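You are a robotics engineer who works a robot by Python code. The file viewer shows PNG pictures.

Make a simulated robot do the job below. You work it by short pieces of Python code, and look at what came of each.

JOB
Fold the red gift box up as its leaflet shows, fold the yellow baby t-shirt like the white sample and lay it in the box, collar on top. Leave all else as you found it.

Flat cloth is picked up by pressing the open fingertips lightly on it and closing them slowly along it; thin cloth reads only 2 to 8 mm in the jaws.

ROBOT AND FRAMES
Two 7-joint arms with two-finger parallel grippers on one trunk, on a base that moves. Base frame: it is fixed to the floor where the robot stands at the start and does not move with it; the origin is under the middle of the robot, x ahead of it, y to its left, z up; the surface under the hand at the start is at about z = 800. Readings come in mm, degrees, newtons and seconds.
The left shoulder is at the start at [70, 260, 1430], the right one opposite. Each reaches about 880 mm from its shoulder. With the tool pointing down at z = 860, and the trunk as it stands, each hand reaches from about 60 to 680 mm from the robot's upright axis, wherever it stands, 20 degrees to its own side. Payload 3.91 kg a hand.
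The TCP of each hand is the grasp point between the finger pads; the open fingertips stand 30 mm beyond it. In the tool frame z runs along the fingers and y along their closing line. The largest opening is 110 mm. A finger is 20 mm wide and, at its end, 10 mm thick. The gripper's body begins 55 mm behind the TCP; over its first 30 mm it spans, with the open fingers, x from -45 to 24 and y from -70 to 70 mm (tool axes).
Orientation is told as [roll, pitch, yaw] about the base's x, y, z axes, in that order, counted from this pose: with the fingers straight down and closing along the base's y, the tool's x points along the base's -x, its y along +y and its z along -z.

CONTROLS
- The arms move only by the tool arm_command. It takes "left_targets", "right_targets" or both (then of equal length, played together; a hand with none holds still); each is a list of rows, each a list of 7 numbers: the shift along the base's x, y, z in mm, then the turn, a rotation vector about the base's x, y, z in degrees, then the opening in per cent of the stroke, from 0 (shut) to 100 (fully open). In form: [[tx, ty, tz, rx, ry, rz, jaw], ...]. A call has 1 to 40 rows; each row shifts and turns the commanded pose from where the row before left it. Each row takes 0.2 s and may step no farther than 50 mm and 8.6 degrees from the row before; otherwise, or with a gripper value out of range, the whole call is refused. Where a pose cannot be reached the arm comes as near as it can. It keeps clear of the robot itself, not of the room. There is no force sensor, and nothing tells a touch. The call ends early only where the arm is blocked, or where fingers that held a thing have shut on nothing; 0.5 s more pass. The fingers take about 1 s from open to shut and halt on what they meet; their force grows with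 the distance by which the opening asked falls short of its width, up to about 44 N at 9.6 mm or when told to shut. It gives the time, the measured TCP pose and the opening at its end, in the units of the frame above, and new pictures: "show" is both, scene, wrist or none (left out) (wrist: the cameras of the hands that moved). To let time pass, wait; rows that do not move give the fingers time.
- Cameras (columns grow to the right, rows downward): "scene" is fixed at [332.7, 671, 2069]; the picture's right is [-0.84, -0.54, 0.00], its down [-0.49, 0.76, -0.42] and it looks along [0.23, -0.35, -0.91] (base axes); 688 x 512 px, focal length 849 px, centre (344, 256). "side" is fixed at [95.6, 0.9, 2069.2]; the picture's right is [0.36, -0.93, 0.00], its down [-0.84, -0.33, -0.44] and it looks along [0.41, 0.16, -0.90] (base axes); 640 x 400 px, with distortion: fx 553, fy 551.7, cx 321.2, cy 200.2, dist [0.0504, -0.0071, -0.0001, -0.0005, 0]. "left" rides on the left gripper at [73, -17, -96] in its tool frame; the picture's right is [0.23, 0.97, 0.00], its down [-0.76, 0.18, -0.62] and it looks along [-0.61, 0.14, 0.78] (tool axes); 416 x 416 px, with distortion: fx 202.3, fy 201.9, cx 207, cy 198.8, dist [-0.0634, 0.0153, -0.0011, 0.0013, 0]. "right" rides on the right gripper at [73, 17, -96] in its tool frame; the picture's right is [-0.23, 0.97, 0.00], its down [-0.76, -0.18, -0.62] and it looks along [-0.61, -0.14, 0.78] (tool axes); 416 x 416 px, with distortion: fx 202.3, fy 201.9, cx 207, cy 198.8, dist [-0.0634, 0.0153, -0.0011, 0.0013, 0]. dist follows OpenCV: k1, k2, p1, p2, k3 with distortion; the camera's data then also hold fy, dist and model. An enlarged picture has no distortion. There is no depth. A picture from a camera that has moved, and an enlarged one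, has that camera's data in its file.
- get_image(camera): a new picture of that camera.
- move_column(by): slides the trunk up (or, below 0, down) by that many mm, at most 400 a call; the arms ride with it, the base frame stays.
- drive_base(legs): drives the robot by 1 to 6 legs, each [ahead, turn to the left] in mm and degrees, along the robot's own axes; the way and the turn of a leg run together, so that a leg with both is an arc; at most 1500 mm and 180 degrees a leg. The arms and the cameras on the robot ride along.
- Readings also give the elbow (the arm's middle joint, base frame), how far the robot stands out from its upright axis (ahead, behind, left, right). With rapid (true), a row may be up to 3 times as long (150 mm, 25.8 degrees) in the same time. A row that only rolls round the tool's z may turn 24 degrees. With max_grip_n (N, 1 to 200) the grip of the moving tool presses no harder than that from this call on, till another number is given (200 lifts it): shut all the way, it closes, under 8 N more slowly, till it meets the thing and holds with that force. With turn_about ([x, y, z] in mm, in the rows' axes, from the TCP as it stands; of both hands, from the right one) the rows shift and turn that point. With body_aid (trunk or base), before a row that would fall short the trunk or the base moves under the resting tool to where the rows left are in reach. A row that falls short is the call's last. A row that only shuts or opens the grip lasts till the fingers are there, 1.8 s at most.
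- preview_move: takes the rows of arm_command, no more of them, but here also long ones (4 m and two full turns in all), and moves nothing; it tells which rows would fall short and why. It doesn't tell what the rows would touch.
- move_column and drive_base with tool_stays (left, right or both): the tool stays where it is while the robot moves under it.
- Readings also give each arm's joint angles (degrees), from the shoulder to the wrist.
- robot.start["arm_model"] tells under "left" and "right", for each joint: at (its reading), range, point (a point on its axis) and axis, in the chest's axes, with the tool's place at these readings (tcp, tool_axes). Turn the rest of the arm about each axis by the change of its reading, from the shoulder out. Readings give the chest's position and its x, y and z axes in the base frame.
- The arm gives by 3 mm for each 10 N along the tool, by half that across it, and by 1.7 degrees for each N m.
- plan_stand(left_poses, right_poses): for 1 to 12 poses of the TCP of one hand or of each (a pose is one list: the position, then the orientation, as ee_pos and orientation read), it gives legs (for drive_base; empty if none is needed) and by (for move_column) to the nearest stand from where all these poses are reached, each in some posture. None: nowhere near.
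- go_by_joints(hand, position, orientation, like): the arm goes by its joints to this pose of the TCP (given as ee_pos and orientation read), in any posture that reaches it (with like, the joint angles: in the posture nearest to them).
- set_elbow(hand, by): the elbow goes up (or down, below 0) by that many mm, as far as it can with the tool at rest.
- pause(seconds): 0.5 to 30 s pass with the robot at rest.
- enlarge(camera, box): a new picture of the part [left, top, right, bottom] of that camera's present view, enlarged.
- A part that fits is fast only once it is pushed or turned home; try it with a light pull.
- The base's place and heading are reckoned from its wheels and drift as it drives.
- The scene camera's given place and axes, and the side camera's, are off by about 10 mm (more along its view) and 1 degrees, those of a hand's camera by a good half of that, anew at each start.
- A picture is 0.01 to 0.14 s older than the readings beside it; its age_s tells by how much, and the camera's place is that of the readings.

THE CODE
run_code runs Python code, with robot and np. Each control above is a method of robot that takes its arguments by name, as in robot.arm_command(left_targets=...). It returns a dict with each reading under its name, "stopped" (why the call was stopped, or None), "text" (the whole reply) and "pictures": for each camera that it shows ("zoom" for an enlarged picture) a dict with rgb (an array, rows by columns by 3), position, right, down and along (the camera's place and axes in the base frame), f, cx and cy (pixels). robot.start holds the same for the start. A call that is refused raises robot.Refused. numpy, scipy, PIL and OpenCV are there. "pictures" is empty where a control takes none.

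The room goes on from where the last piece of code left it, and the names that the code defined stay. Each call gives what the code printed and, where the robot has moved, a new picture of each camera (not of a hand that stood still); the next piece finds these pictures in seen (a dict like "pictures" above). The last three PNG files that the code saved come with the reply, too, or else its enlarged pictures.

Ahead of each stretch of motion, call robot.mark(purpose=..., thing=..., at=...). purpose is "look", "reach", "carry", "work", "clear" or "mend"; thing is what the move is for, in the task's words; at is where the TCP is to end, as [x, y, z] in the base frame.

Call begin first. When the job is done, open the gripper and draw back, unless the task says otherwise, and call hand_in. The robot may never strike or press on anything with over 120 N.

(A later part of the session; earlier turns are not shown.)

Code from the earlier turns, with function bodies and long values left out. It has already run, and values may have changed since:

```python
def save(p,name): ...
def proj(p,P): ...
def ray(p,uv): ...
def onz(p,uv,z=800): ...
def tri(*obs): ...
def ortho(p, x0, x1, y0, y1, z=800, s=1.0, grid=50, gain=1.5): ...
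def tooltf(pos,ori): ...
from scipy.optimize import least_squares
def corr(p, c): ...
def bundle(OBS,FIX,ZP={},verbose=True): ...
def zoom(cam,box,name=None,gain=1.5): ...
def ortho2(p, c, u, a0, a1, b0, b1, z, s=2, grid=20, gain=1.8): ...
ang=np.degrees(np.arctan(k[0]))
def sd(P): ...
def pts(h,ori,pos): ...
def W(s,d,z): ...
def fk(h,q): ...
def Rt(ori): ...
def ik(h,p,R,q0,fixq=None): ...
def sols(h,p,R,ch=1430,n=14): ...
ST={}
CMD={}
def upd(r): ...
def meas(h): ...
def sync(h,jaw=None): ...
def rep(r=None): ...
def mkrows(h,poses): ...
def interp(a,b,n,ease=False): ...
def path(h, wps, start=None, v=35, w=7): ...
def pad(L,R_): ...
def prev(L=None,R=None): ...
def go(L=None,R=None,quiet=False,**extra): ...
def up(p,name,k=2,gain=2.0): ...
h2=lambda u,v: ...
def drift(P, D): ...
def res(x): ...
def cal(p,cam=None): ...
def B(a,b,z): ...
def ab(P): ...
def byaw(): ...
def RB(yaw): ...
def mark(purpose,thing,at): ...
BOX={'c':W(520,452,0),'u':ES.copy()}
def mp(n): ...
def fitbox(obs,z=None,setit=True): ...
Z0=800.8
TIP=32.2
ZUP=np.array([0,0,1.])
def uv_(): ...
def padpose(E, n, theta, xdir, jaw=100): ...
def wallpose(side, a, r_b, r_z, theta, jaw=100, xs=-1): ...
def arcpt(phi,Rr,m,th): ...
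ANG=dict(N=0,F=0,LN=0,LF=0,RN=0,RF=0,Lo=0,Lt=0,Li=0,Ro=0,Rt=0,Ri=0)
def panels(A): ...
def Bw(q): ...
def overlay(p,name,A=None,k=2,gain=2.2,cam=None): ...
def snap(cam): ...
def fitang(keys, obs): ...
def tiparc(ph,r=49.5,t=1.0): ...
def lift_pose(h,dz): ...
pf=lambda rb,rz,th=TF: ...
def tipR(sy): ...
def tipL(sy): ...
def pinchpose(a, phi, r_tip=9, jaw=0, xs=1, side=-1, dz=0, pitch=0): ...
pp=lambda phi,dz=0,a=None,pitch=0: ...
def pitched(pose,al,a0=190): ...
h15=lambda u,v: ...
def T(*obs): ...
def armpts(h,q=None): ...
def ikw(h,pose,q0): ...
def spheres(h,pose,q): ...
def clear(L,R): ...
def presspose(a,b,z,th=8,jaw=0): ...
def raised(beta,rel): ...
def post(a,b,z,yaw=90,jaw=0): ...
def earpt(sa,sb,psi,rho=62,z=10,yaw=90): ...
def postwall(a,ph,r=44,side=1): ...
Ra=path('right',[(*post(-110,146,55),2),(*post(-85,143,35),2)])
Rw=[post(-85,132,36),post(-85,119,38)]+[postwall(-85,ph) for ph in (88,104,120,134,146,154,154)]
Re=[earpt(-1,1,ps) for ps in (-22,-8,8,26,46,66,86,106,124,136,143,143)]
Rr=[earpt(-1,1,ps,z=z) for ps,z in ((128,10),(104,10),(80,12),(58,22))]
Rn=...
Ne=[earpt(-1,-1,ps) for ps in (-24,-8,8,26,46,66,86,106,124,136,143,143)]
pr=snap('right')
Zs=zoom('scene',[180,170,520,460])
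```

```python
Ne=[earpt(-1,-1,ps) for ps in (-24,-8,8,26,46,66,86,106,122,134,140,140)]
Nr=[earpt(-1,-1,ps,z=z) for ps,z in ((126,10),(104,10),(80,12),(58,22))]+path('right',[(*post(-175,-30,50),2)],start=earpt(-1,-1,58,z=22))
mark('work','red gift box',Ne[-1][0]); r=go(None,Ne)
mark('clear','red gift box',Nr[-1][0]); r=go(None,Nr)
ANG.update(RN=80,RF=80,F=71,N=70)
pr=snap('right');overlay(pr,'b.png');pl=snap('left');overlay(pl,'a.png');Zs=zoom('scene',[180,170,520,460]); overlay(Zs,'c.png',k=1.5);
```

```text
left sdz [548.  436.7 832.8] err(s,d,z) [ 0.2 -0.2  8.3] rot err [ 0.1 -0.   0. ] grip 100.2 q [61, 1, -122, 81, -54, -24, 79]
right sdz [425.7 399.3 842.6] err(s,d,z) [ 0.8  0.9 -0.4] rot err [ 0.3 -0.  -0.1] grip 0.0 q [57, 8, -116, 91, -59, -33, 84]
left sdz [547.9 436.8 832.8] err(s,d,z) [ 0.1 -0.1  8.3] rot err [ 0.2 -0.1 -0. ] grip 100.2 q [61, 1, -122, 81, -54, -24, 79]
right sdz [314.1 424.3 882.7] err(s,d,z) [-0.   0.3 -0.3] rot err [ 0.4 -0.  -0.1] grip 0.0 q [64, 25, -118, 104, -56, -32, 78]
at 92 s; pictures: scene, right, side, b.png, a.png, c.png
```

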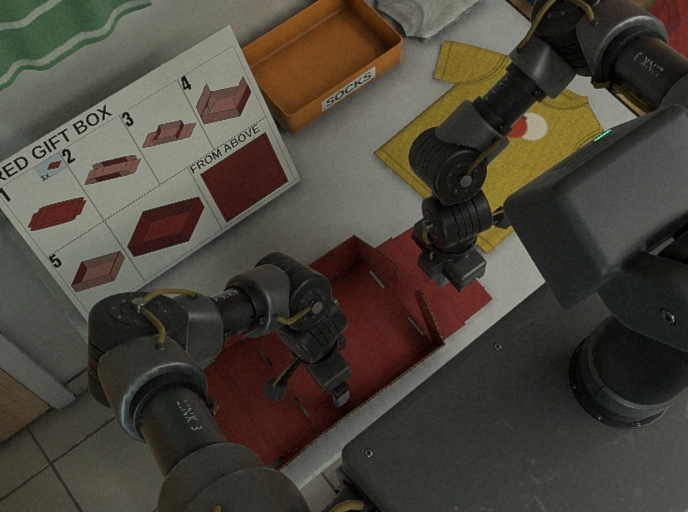

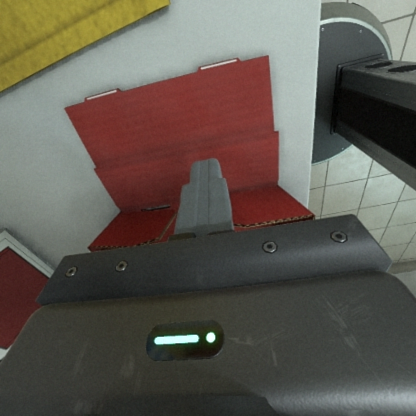

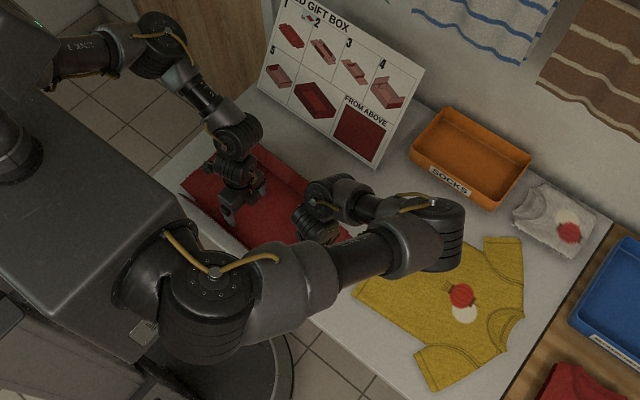

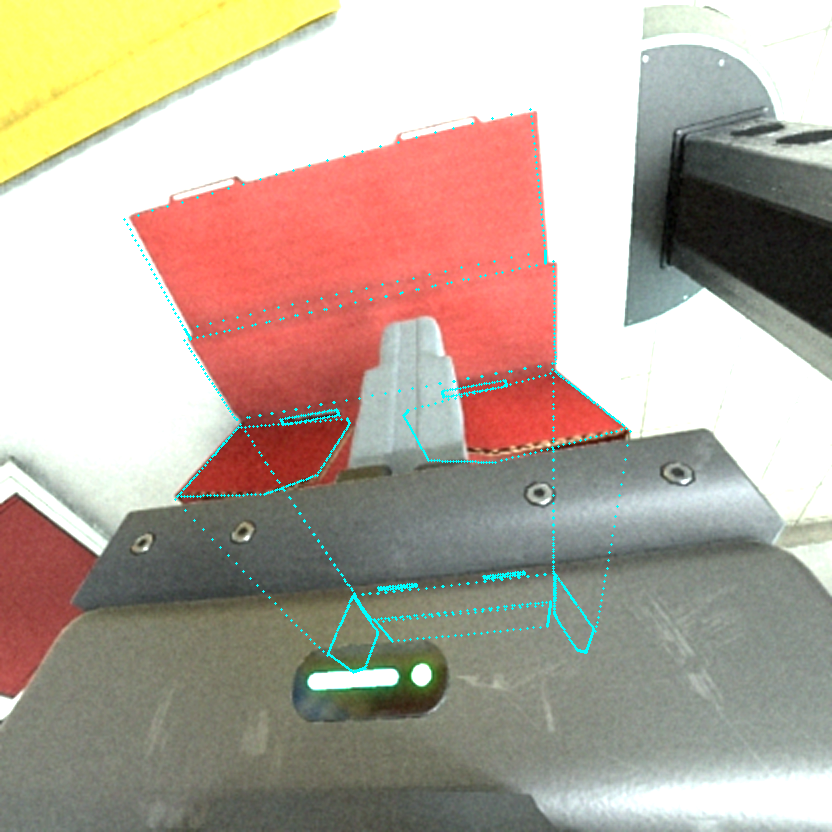

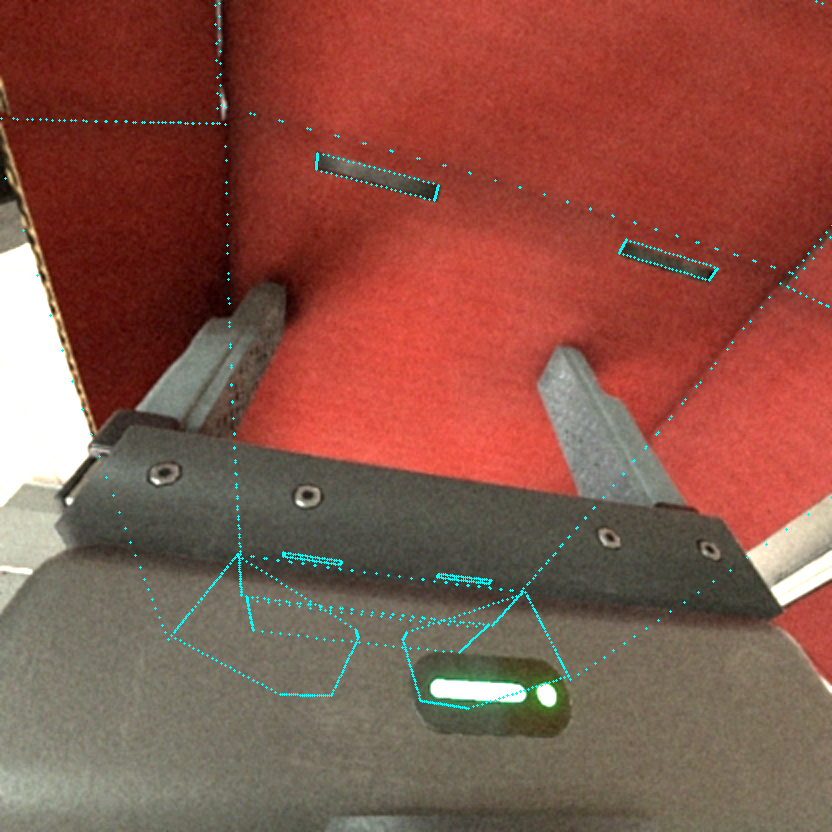

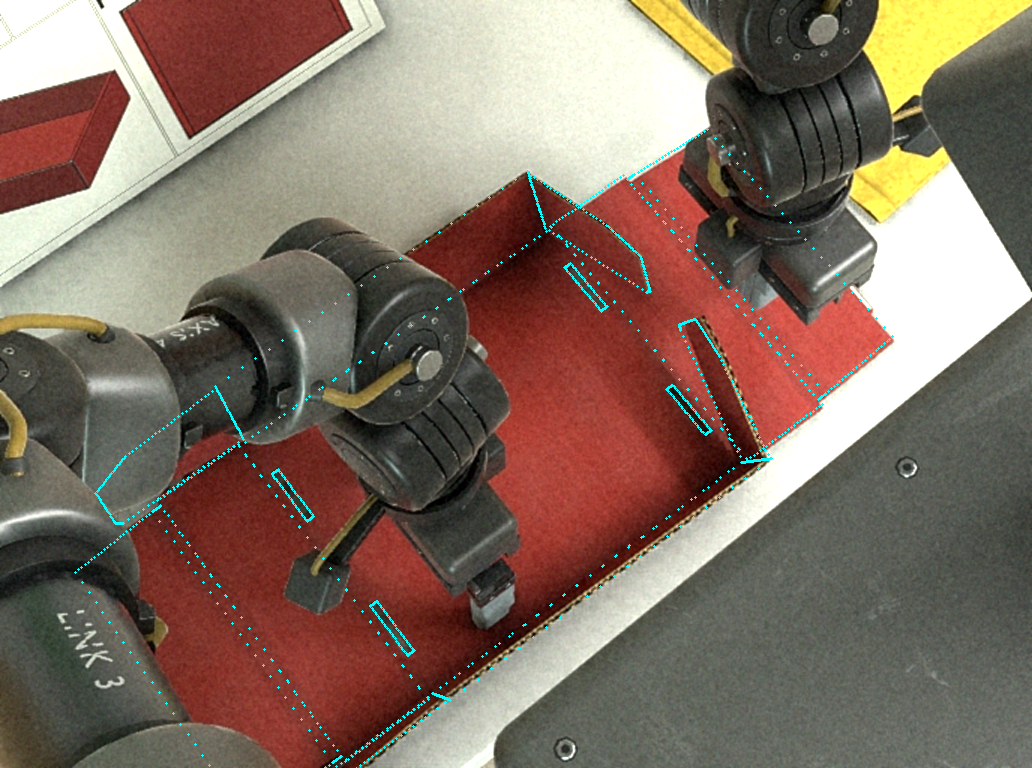

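```python
AP=55
def backpose(sa,out,z,b,theta,jaw=0):
    # sa=-1 right end, +1 left end; out: distance outward from the end crease of the inner finger's back tip corner
    u,v=uv_(); n=-sa*u; t=np.radians(theta); nn=n*np.cos(t)+ZUP*np.sin(t); zz=n*np.sin(t)-ZUP*np.cos(t)
    E=B(sa*(116.5+out),b,Z0+z)
    return [E-nn*(10+jaw*0.55)-zz*TIP,np.stack([v,np.cross(zz,v),zz],1),jaw]
def flappt(psi,Rr,m,th):
    p=np.radians(psi); t=np.radians(th); return Rr*np.cos(p)+1.8*np.sin(p)-m*np.sin(t), Rr*np.sin(p)-1.8*np.cos(p)-m*np.cos(t)
pp=lambda phi,dz=0: pinchpose(AP,phi,12,0,dz=dz)
L=path('left',[(CMD['left'][0]+[0,0,45],None,None,2),(B(58,-35,903),None,70,1),(*pinchpose(AP,73,76,50),3),(*pinchpose(AP,73,76,45),1),(*pinchpose(AP,73,12,35),3),(None,None,0,1)])
Rp=path('right',[(*backpose(-1,135,45,-60,30),12)])
test=[backpose(-1,*flappt(ps,120,13,30),-60,30) for ps in (12,30,45,60)]+[backpose(-1,2,100,-30,15,40),backpose(-1,-45,59,-15,0,40),backpose(-1,-45,20,-15,0,40)]
if clear(L,Rp)>15 and clear([pp(90)],test)>15 and prev(pad(L,Rp)[0]+[pitched(pp(73),3.5),pp(73),pp(80),pp(90)],Rp+test):
    mark('reach','red gift box',L[-1][0]); r=go(L,Rp,max_grip_n=35)
pr=snap('right');overlay(pr,'b.png');pl=snap('left');overlay(pl,'a.png');
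```

```text
gap [140, 152, 159, 166, 178, 193, 201, 207, 216, 227, 238, 250] end q [  54   -2 -128   97  -64  -57  103] [  54   55 -118  102  -16   -5  -57]
gap [224, 214, 191, 164, 110, 48, 39] end q [  58    2 -122   93  -59  -34   89] [  62   13 -118   91  -56  -28  -11]
preview: every row is in reach
left sdz [546.3 353.5 842.4] err(s,d,z) [0.4 1.1 0.1] rot err [0.  0.1 0.2] grip 2.1 q [56, -4, -130, 98, -63, -55, 106]
right sdz [213.8 392.3 868.4] err(s,d,z) [ 0.2  0.6 -0.3] rot err [-0.2  0.3 -0.1] grip 0.0 q [57, 54, -123, 103, -13, -6, -56]
at 96 s; pictures: scene, right, left, side, b.png, a.png
```

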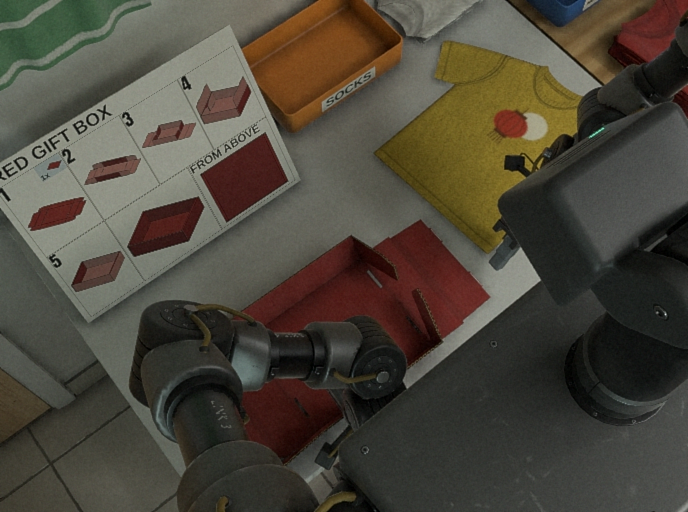

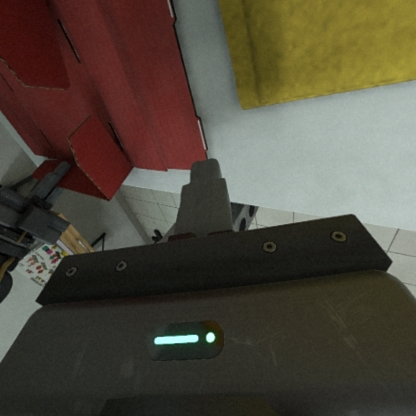

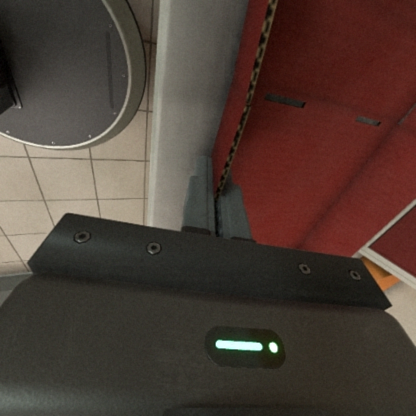

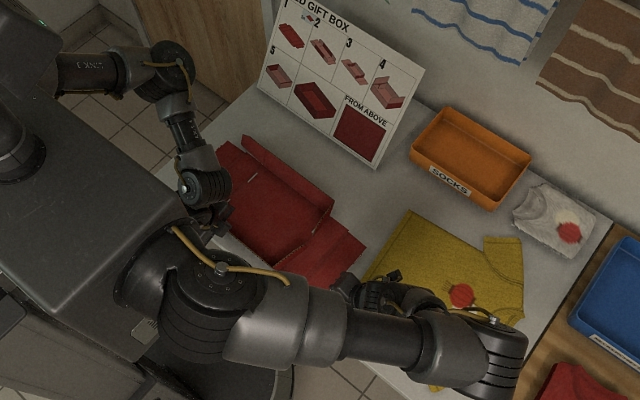

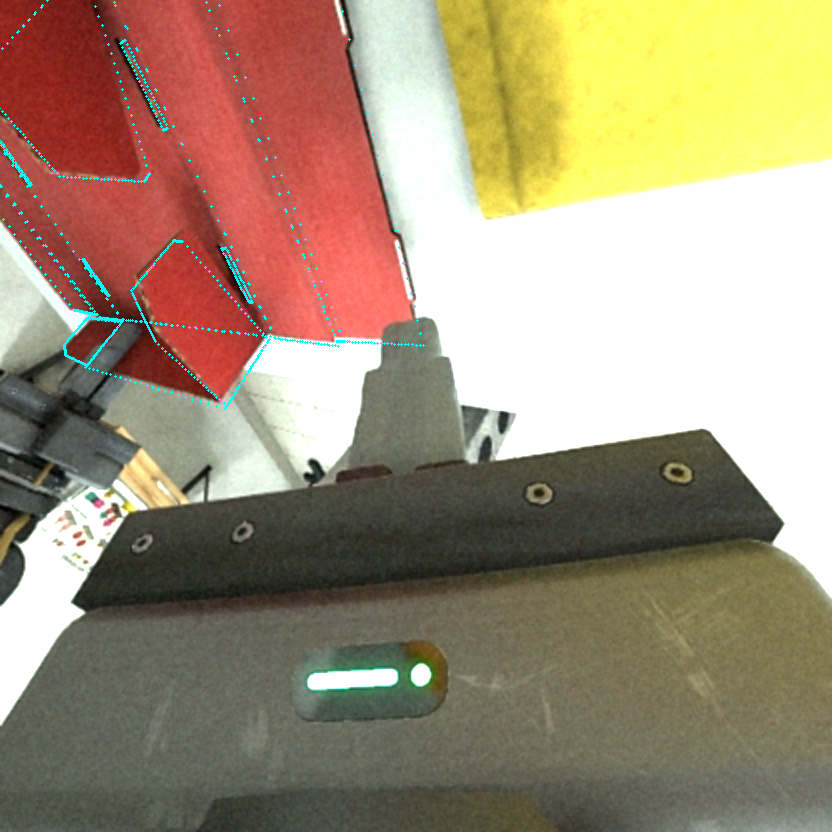

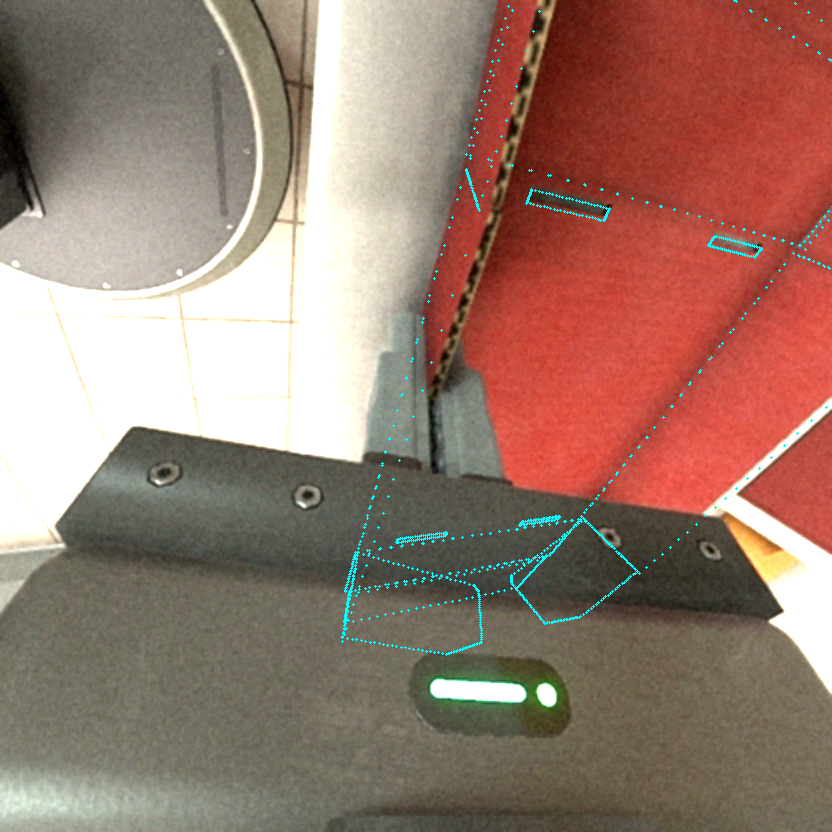

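```python
L=path('left',[(*pitched(pp(75),4.0),3)])
Rp=[CMD['right']]+path('right',[(*backpose(-1,126,15.5,-58,30),3)])
mark('reach','red gift box',Rp[-1][0]); r=go(L,Rp)
pr=snap('right');Zs=zoom('scene',[330,190,520,340]);overlay(pr,'b.png'); overlay(Zs,'c.png',k=1.5);
```

```text
left sdz [549.4 355.3 851.4] err(s,d,z) [ 0.2  1.4 -0.6] rot err [0.2 0.2 0.3] grip 2.1 q [55, 3, -126, 102, -57, -57, 96]
right sdz [223.2 394.3 839. ] err(s,d,z) [ 0.7  0.5 -0.2] rot err [-0.2  0.3 -0.1] grip 0.0 q [54, 50, -123, 97, -11, -4, -56]
at 98 s; pictures: scene, right, left, side, b.png, c.png
```

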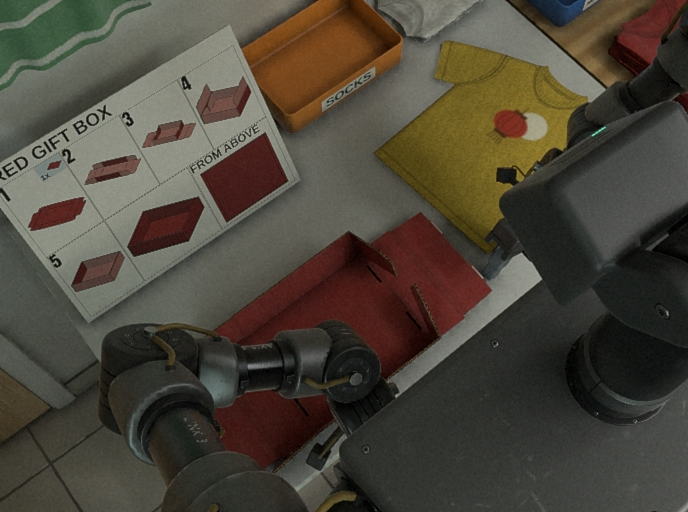

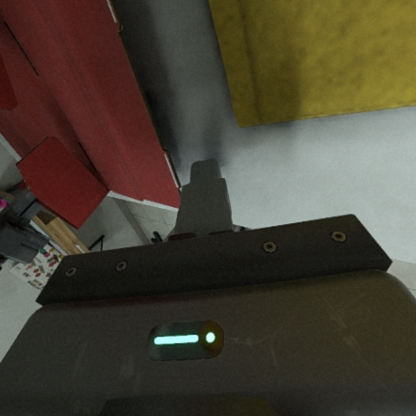

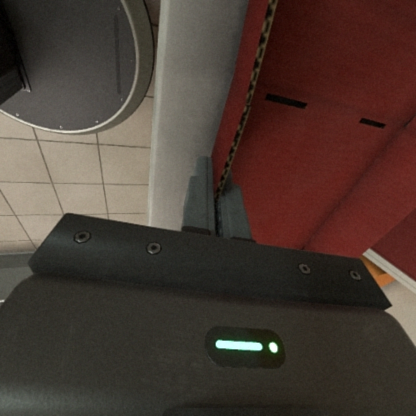

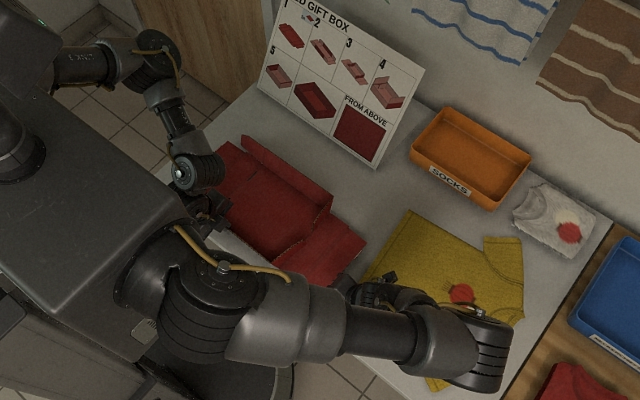

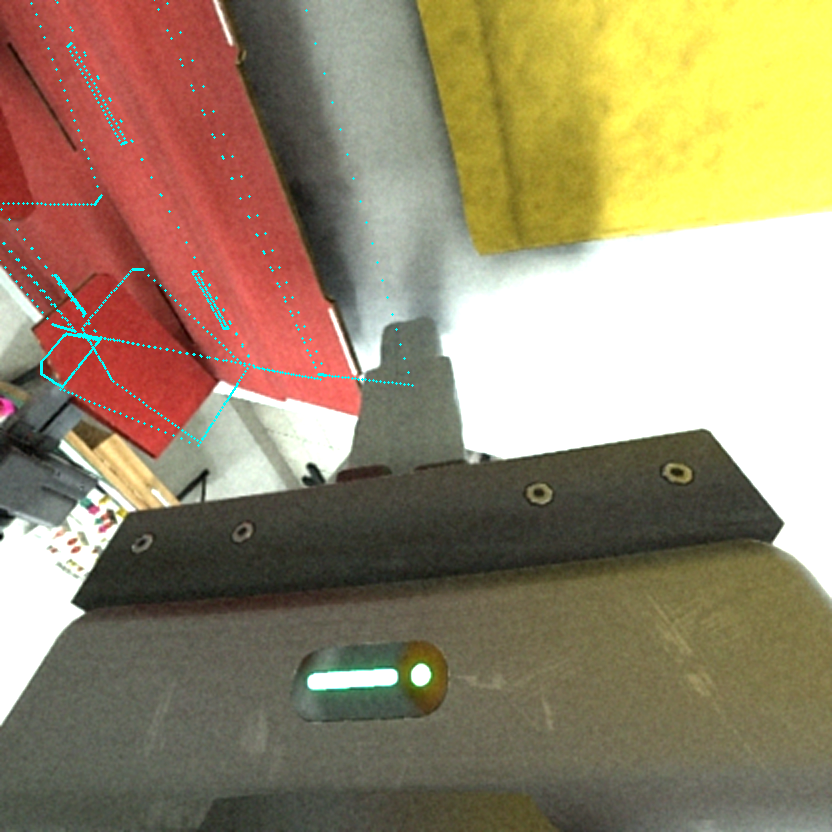

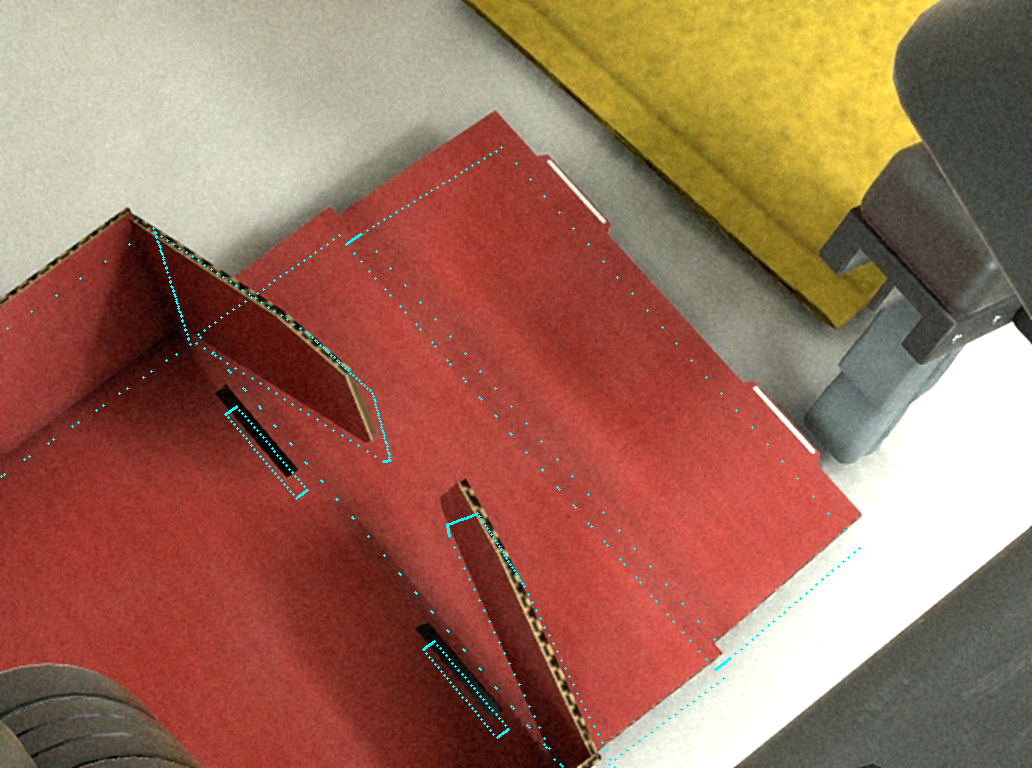

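```python
e1=T((pr,h2(329,301)),(Zs,h15(755,384))); e2=T((pr,h2(237,50)),(Zs,h15(609,222)))
def backtip(h='right',sa=-1):
    p,R=meas(h); s=np.sign(R[:,1]@(-sa*BOX['u'])); return ab(p+R@[0,s*(10+ST[h+'_grip_width']/2),TIP])-[0,0,Z0]
print(backtip())
```

```text
[-234.4  -32.    28.1] [array([1.4, 1.6]), array([-2.8, -1.2])]
[-234.8   36.9   28.7] [array([0.1, 0.2]), array([-0.1, -0.1])]
[-241.9  -57.6   15.2]
at 98 s; pictures: none, as the robot has not moved
```

```python
bp=lambda out,z,b,th,jaw=0: backpose(-1,out,z,b,th,jaw)
Rp=[bp(116,15,-58,30),bp(111.5,15,-58,30)]; L=[CMD['left']]*2
for al,ps,dz in ((2.7,14,0),(1.3,16,-.5),(0,20,-1.5),(0,27,-1.5),(0,36,-1.5),(0,46,-1.5)):
    L.append(pitched(pp(76,dz),al)); Rp.append(bp(*flappt(ps,119,13,30),-58,30))
if prev(L,Rp):
    mark('work','red gift box',Rp[-1][0]); r=go(L,Rp)
ANG.update(N=76,Ro=46); print(backtip())
pr=snap('right');Zs=zoom('scene',[300,170,520,360]);overlay(pr,'b.png'); overlay(Zs,'c.png',k=1.5);
```

```text
preview: every row is in reach
left sdz [546.8 355.6 842.7] err(s,d,z) [1.  1.1 1.3] rot err [ 0.1 -0.   0.3] grip 2.1 q [54, 0, -124, 97, -64, -54, 99]
right sdz [271.  394.9 896.7] err(s,d,z) [-0.1 -0.1 -0.1] rot err [-0.3  0.2 -0.1] grip 0.0 q [59, 50, -120, 110, -18, -14, -49]
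[-194.2  -58.1   72.8]
at 100 s; pictures: scene, right, left, side, b.png, c.png
```

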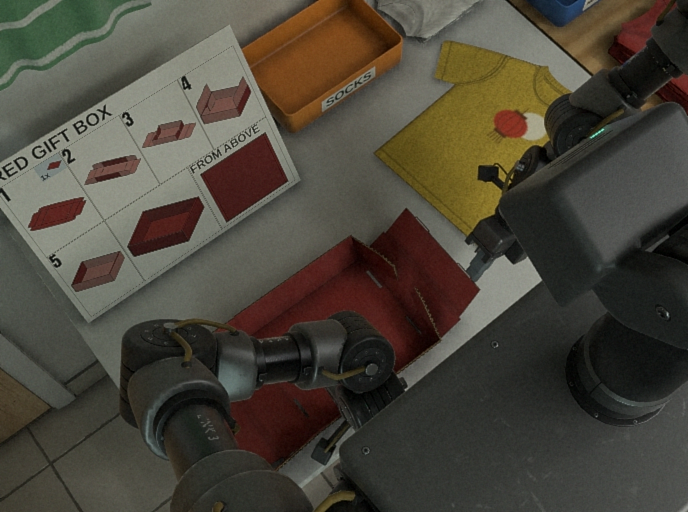

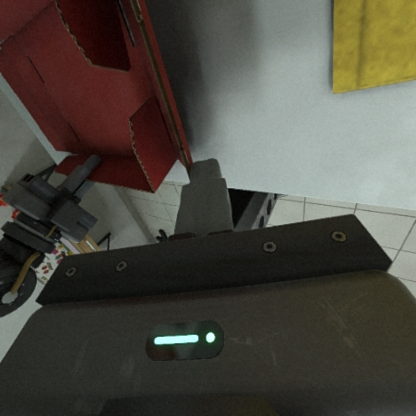

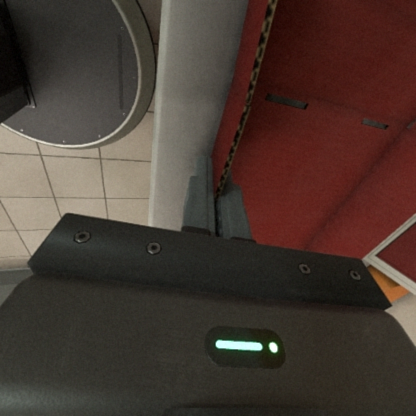

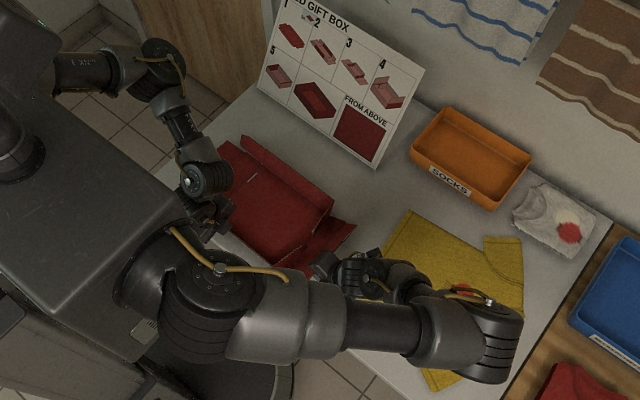

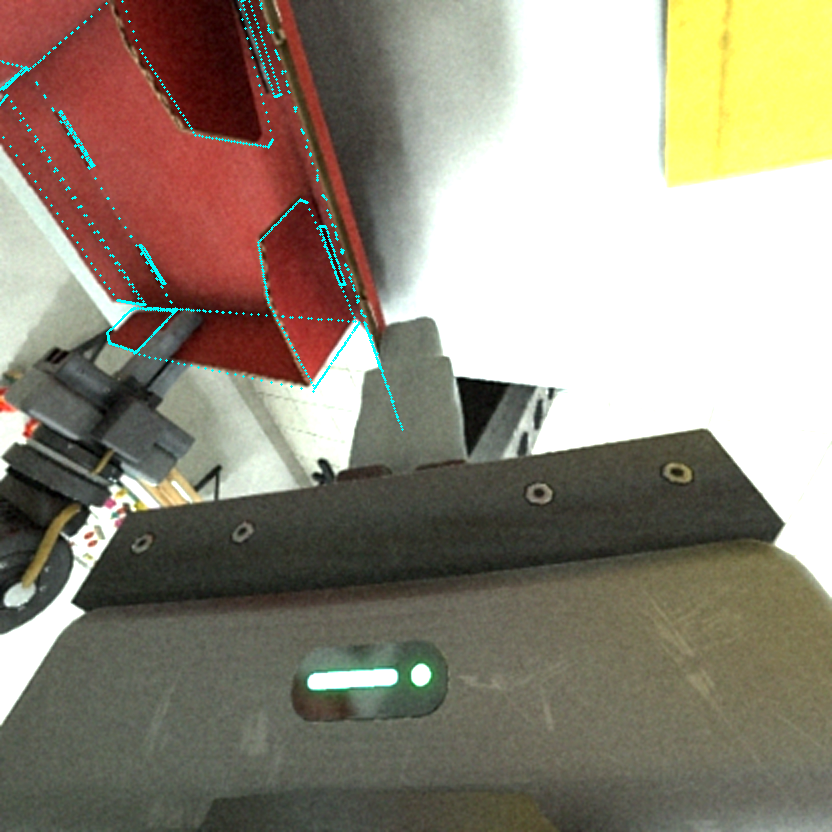

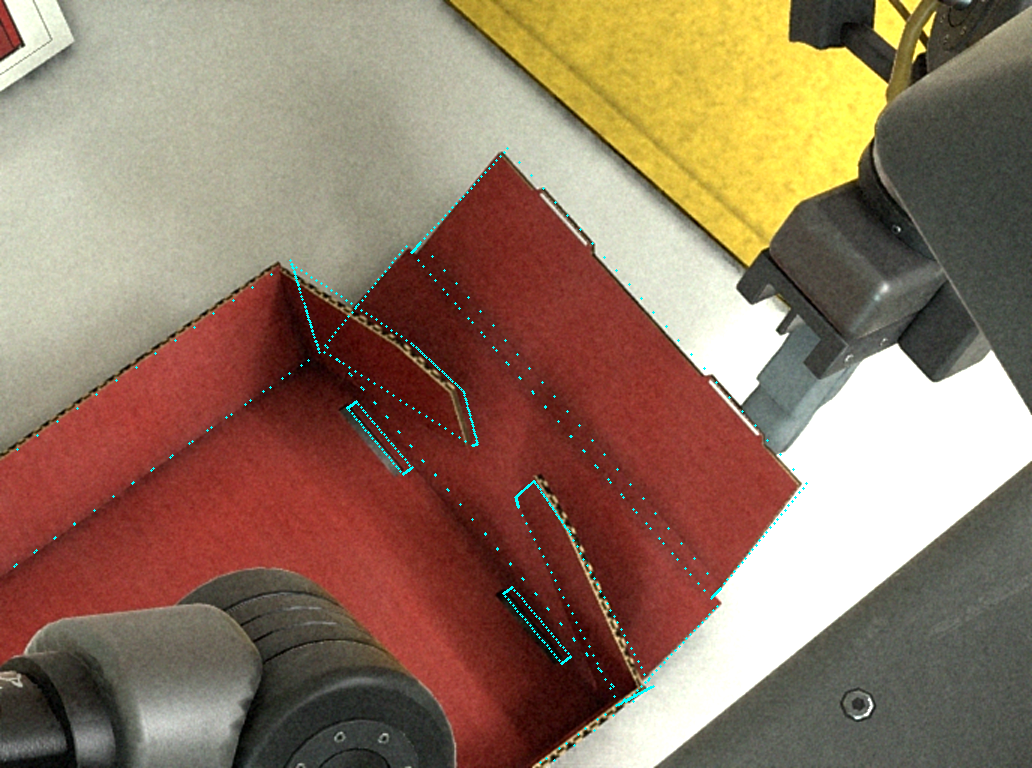

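```python
pl=snap('left');overlay(pl,'a.png')
def tipflap(ps,r,t=0.8):
    p=np.radians(ps); return r*np.cos(p)+t*np.sin(p), r*np.sin(p)-t*np.cos(p)
DA=2.5 # the box has crept this far to the left
BOX['c']=BOX['c']+DA*BOX['u']; AP-=DA
Rp=[bp(*flappt(55,119,14,30),-52,30,5),bp(*tipflap(63,104),-45,29,14),bp(*tipflap(71,103),-37,26,23),bp(*tipflap(77,102),-29,23,32),bp(*tipflap(82,101),-22,20,40),bp(*tipflap(87,100),-17,17,40),bp(*tipflap(90,100),-15,15,40)]
L=[pp(x,-1.5) for x in (76,76,78,83,88,90,90)]
if clear(L,Rp)>15 and prev(L,Rp):
    mark('work','red gift box',Rp[-1][0]); r=go(L,Rp)
ANG.update(N=90,Ro=88,RN=88,RF=88); print(backtip())
pr=snap('right');Zs=zoom('scene',[300,170,520,360]);overlay(pr,'b.png'); overlay(Zs,'c.png',k=1.5);
```

```text
gap [177, 165, 153, 144, 133, 119, 111] end q [  59    1 -124   93  -57  -33   91] [  70   32 -120  111  -40  -25  -21]
preview: every row is in reach
left sdz [546.5 367.  844. ] err(s,d,z) [1.  1.7 1.2] rot err [ 0.1 -0.   0.9] grip 2.1 q [56, 3, -119, 93, -61, -35, 89]
right sdz [334.6 439.8 923.9] err(s,d,z) [-0.1  0.4  0.3] rot err [-0.1  0.4  0.1] grip 43.8 q [69, 32, -119, 111, -41, -25, -22]
[-117.6  -14.9  100.1]
at 102 s; pictures: scene, right, left, side, a.png, b.png, c.png
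```

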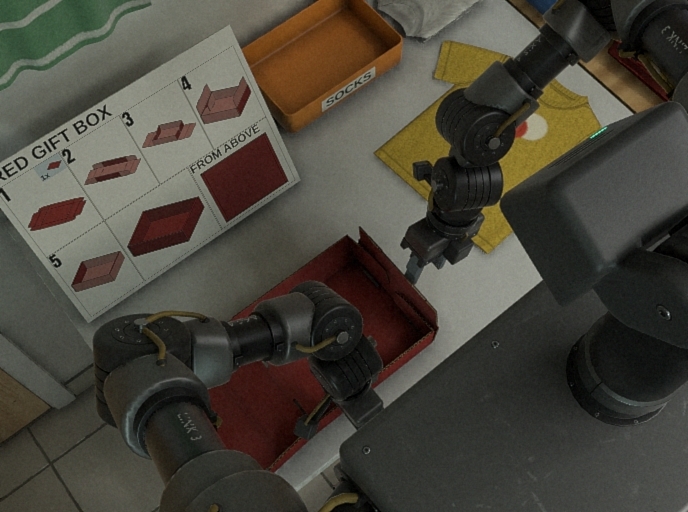

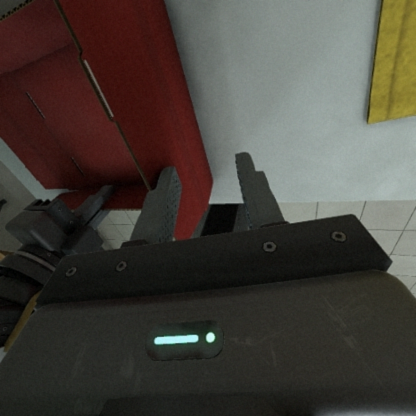

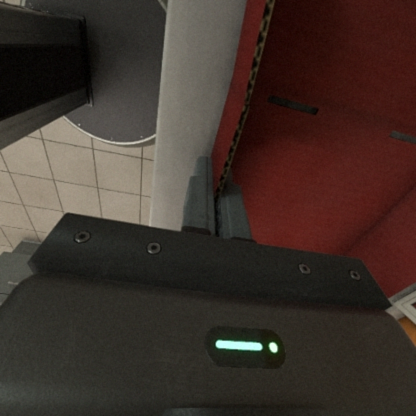

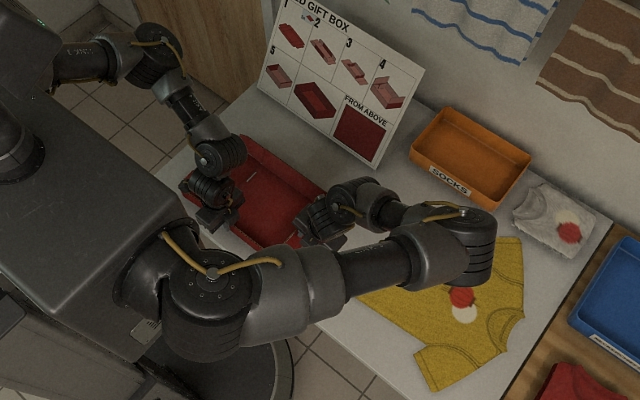

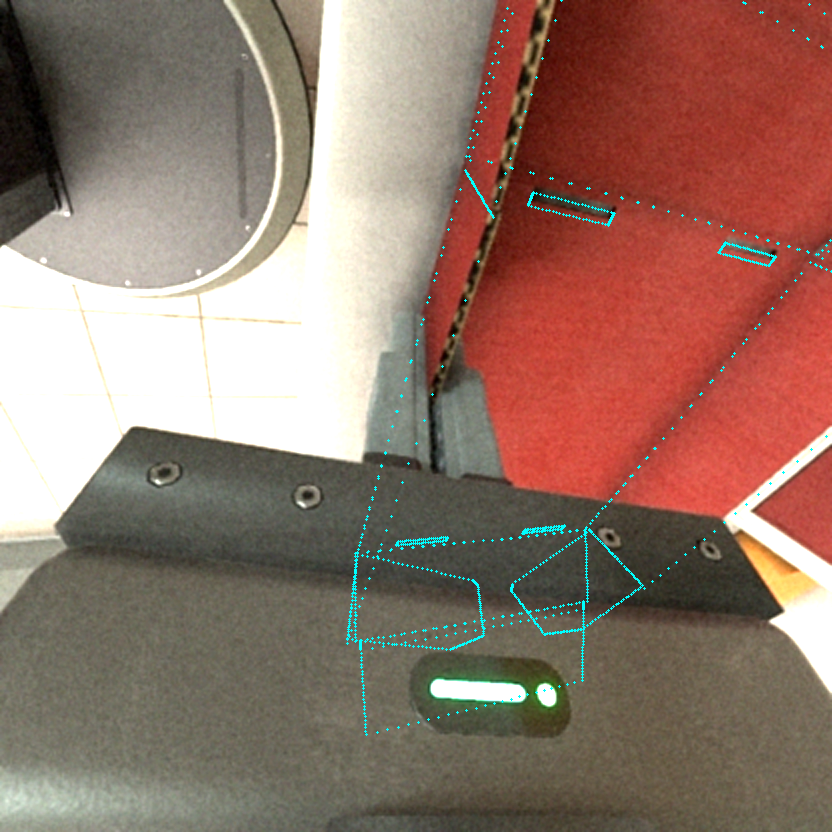

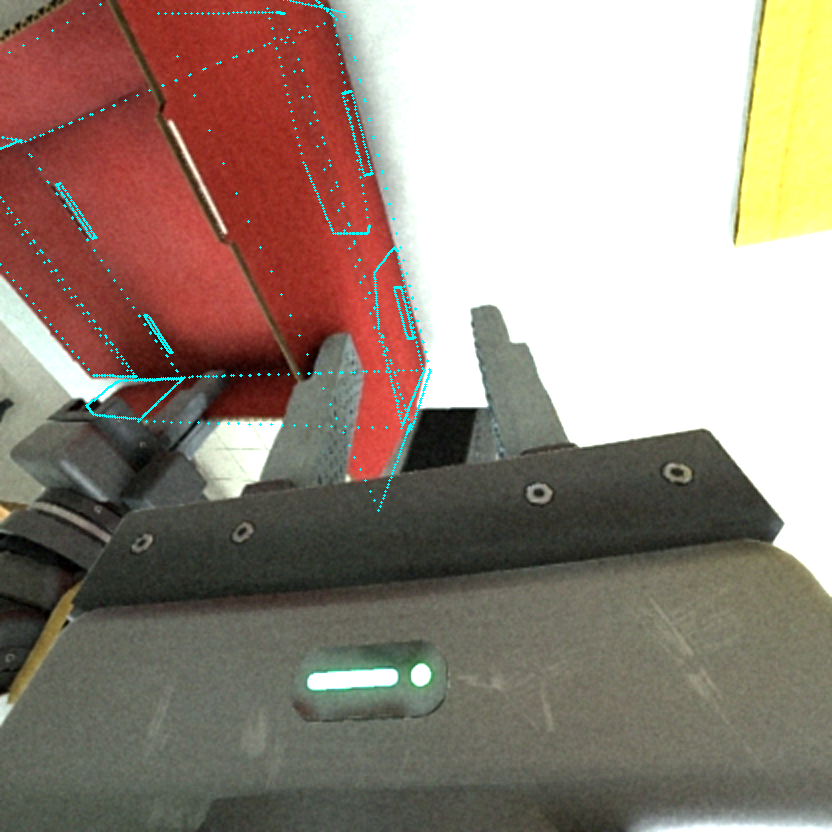

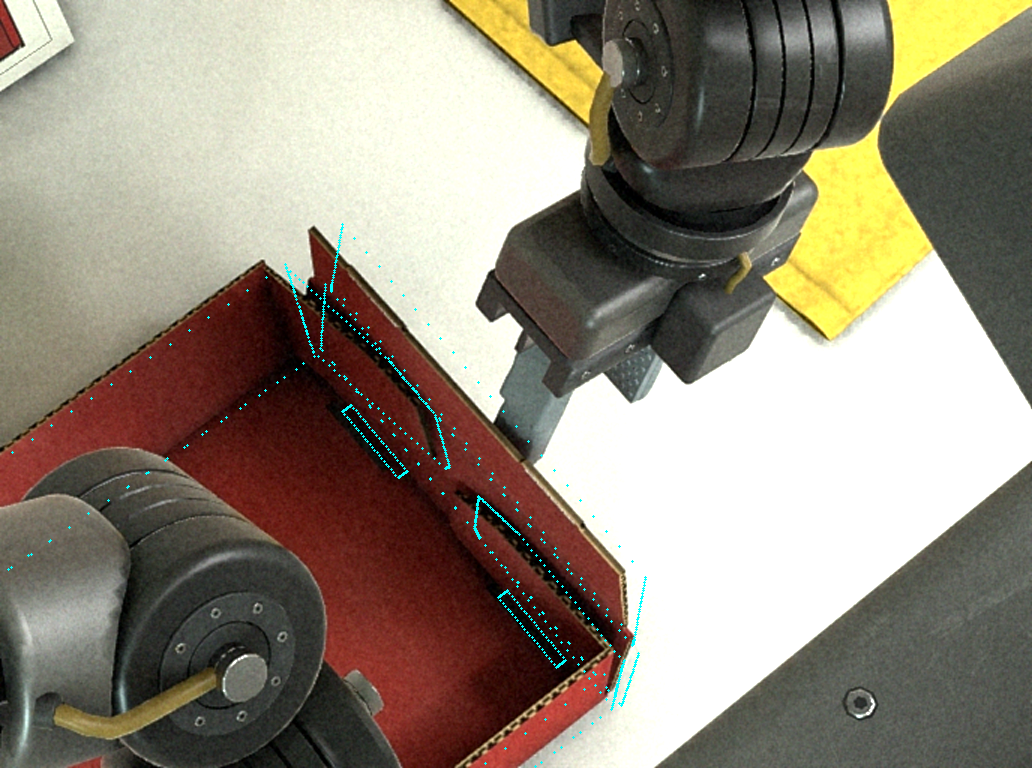

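```python
pl=snap('left'); Ys=zoom('side',[200,120,400,310]); overlay(Ys,'a.png',k=1.5); overlay(pl,'b.png')
TILT=dict(p=0.,r=0.)
def Bw(q):
    q=np.atleast_2d(np.array(q,float)).copy()
    p,r=np.radians(TILT['p']),np.radians(TILT['r'])
    a0=116.5 if p>0 else -116.5
    a=q[:,0]-a0; b=q[:,1]+93.8; z=q[:,2]
    b,z=b*np.cos(r)-z*np.sin(r),b*np.sin(r)+z*np.cos(r)
    a,z=a*np.cos(p)+z*np.sin(p),-a*np.sin(p)+z*np.cos(p)
    return np.array([B(x+a0,y-93.8,Z0+w) for x,y,w in zip(a,b,z)])
def fitall(keys,obs,tilt=('p','r'),apply=True):
    B0=dict(BOX); c0=sd(BOX['c']); y0=ang+byaw(); T0=dict(TILT); A0=dict(ANG)
    def setx(x):
        t=np.radians(ang-x[2]); BOX.update(c=W(x[0],x[1],0),u=np.array([np.sin(t),np.cos(t),0]))
        for k,v_ in zip(tilt,x[3:]): TILT[k]=v_
        ANG.update(zip(keys,x[3+len(tilt):]))
    def f(x):
        setx(x); P=panels(ANG); r=[]
        for p,n,i,uv in obs:
            q=P[n].mean(0) if i is None else P[n][i]
            r+=list(proj(cal(p),Bw(q))[0]-uv)
        return np.r_[r,(x[3+len(tilt):]-[A0[k] for k in keys])*0.03]
    s=least_squares(f,[c0[0],c0[1],y0]+[T0[k]+1e-2 for k in tilt]+[A0[k] for k in keys],loss='soft_l1',f_scale=2); setx(s.x)
    print('s,d,yaw',s.x[:3].round(1),{k:round(TILT[k],1) for k in TILT},{k:round(ANG[k],1) for k in keys}); print(s.fun[:2*len(obs)].round(1).reshape(-1,2).tolist())
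    if not apply: BOX.update(B0)
```

```text
at 102 s; pictures: a.png, b.png
```

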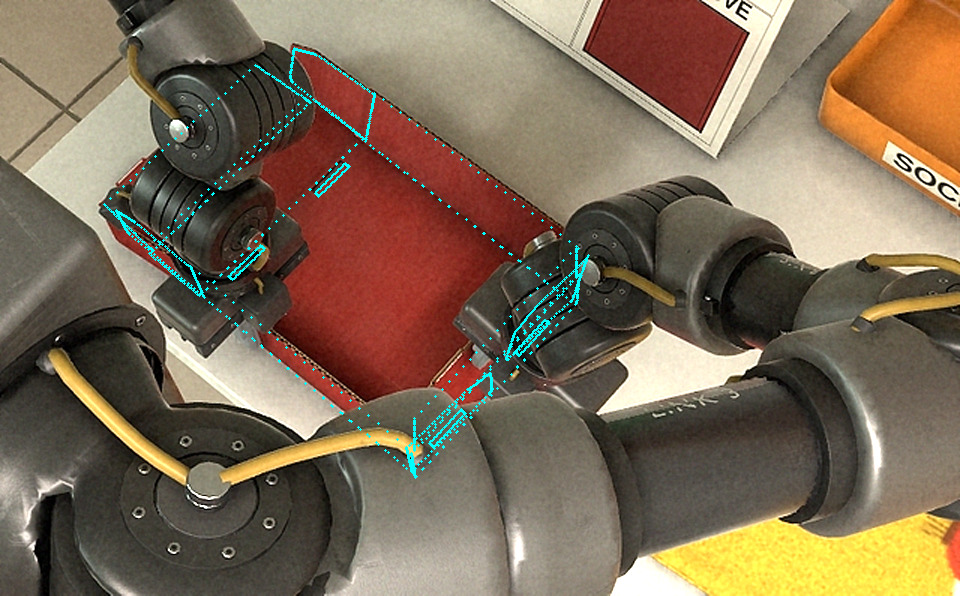

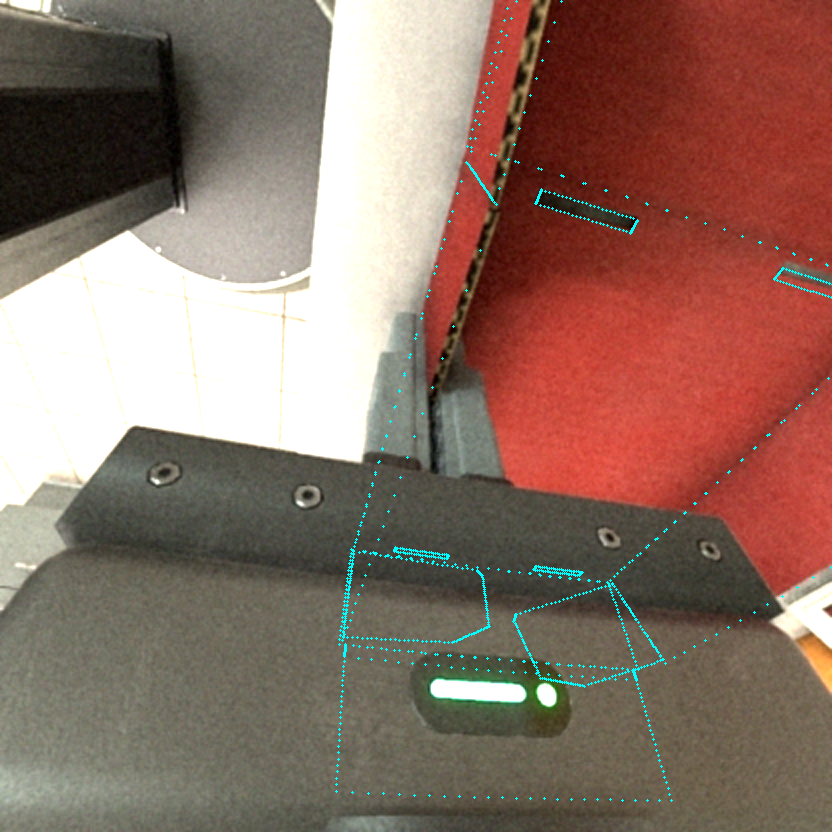

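```python
obs=[(Zs,'F',2,h15(263,262)),(Zs,'N',2,h15(611,650)),(Zs,'Ri',1,h15(313,228)),(Zs,'Ri',2,h15(626,574)),(Zs,'Ro',1,h15(307,283)),(Zs,'Ro',2,h15(632,636)),(Zs,'Ro',3,h15(610,692)),(pl,'s1-1',None,h2(587,211)),(Ys,'F',1,h15(376,93)),(pr,'Ro',3,h2(427,370)),(pr,'Ro',0,h2(333,18))]
BOXc=dict(BOX); ANG['Rt']=2
fitall(['F','N','Ro','Ri'],obs)
print(backtip(),tipL(1)); overlay(Zs,'c.png',k=1.5);overlay(pr,'b.png');
```

```text
s,d,yaw [ 4.933e+02  4.596e+02 -1.000e-01] {'p': np.float64(0.4), 'r': np.float64(-1.1)} {'F': np.float64(68.1), 'N': np.float64(90.6), 'Ro': np.float64(86.5), 'Ri': np.float64(4.7)}
[[-0.1, -0.4], [1.0, -0.9], [0.1, -0.2], [-1.9, -2.2], [2.1, -0.6], [-0.5, 2.8], [2.8, 3.2], [-0.5, -2.5], [-2.4, -1.9], [0.1, -1.1], [-0.1, -6.9]]
[-119.7  -18.8  100.1] [ 53.1 -91.6  11. ]
at 102 s; pictures: c.png, b.png
```

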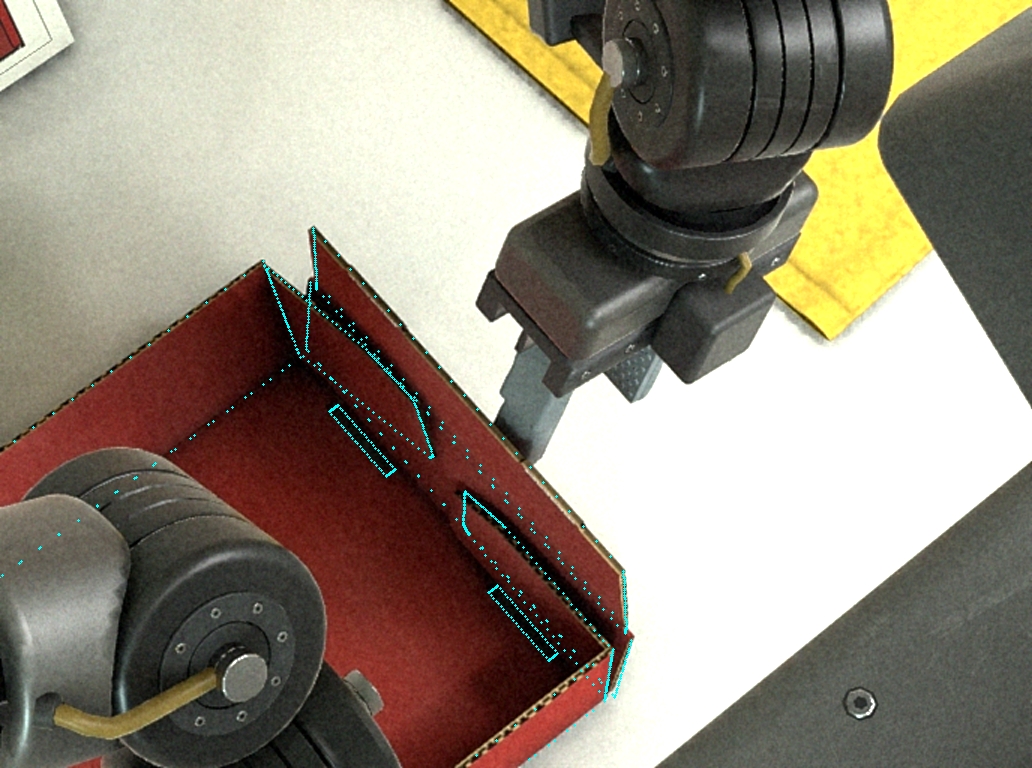

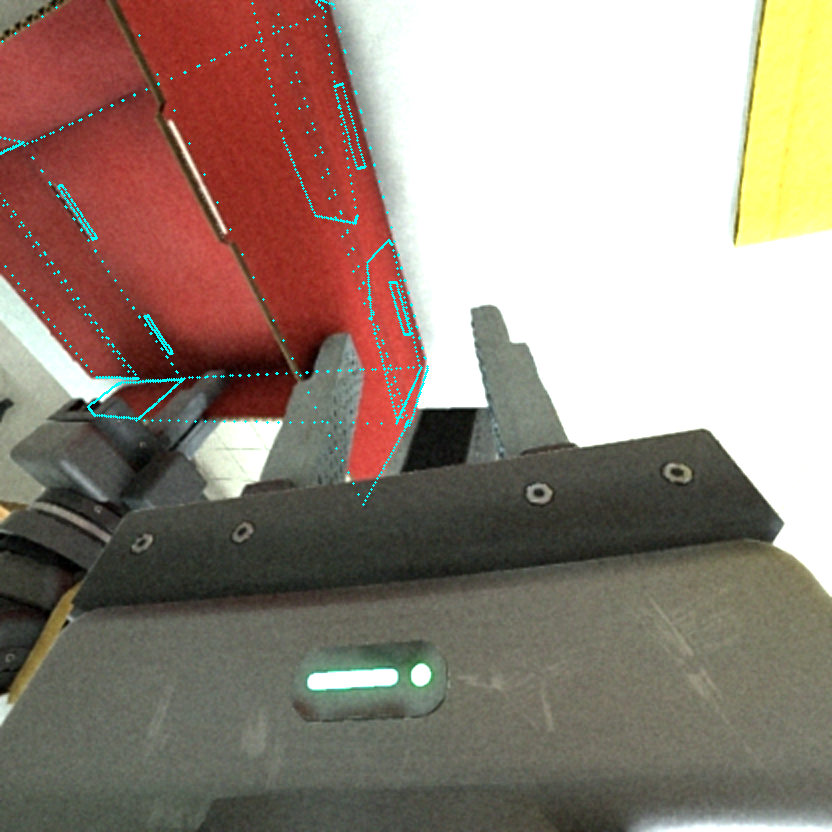

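```python
TILT.update(p=0,r=0)
def overpt(g,r2=42):
    p=np.radians(g); return -3-r2*np.sin(p)+0.8*np.cos(p), 59+r2*np.cos(p)+0.8*np.sin(p)
Rp=[bp(*overpt(g),-18,th,40) for g,th in ((6,14),(16,13),(28,11),(41,9),(54,6),(67,4),(79,2),(90,0))]
if clear(None,Rp)>15 and prev(None,Rp):
    mark('work','red gift box',Rp[-1][0]); r=go(None,Rp)
ANG.update(Ro=90,Rt=45,Ri=45,F=80); print(backtip())
pr=snap('right');Zs=zoom('scene',[300,170,520,360]);overlay(pr,'b.png'); overlay(Zs,'c.png',k=1.5);
```

```text
gap [101, 93, 82, 73, 64, 59, 52, 45] end q [  56    3 -119   93  -60  -35   88] [  67   12 -119   99  -59  -27   -4]
preview: every row is in reach
left sdz [547.3 367.  843.9] err(s,d,z) [1.7 1.8 1.1] rot err [0. 0. 1.] grip 2.1 q [56, 3, -119, 93, -60, -35, 89]
right sdz [390.5 441.5 894.8] err(s,d,z) [0.7 0.1 2. ] rot err [ 0.2  0.3 -0.1] grip 43.8 q [69, 11, -122, 99, -57, -26, -3]
[-70.9 -18.   61.9]
at 104 s; pictures: scene, right, side, b.png, c.png
```

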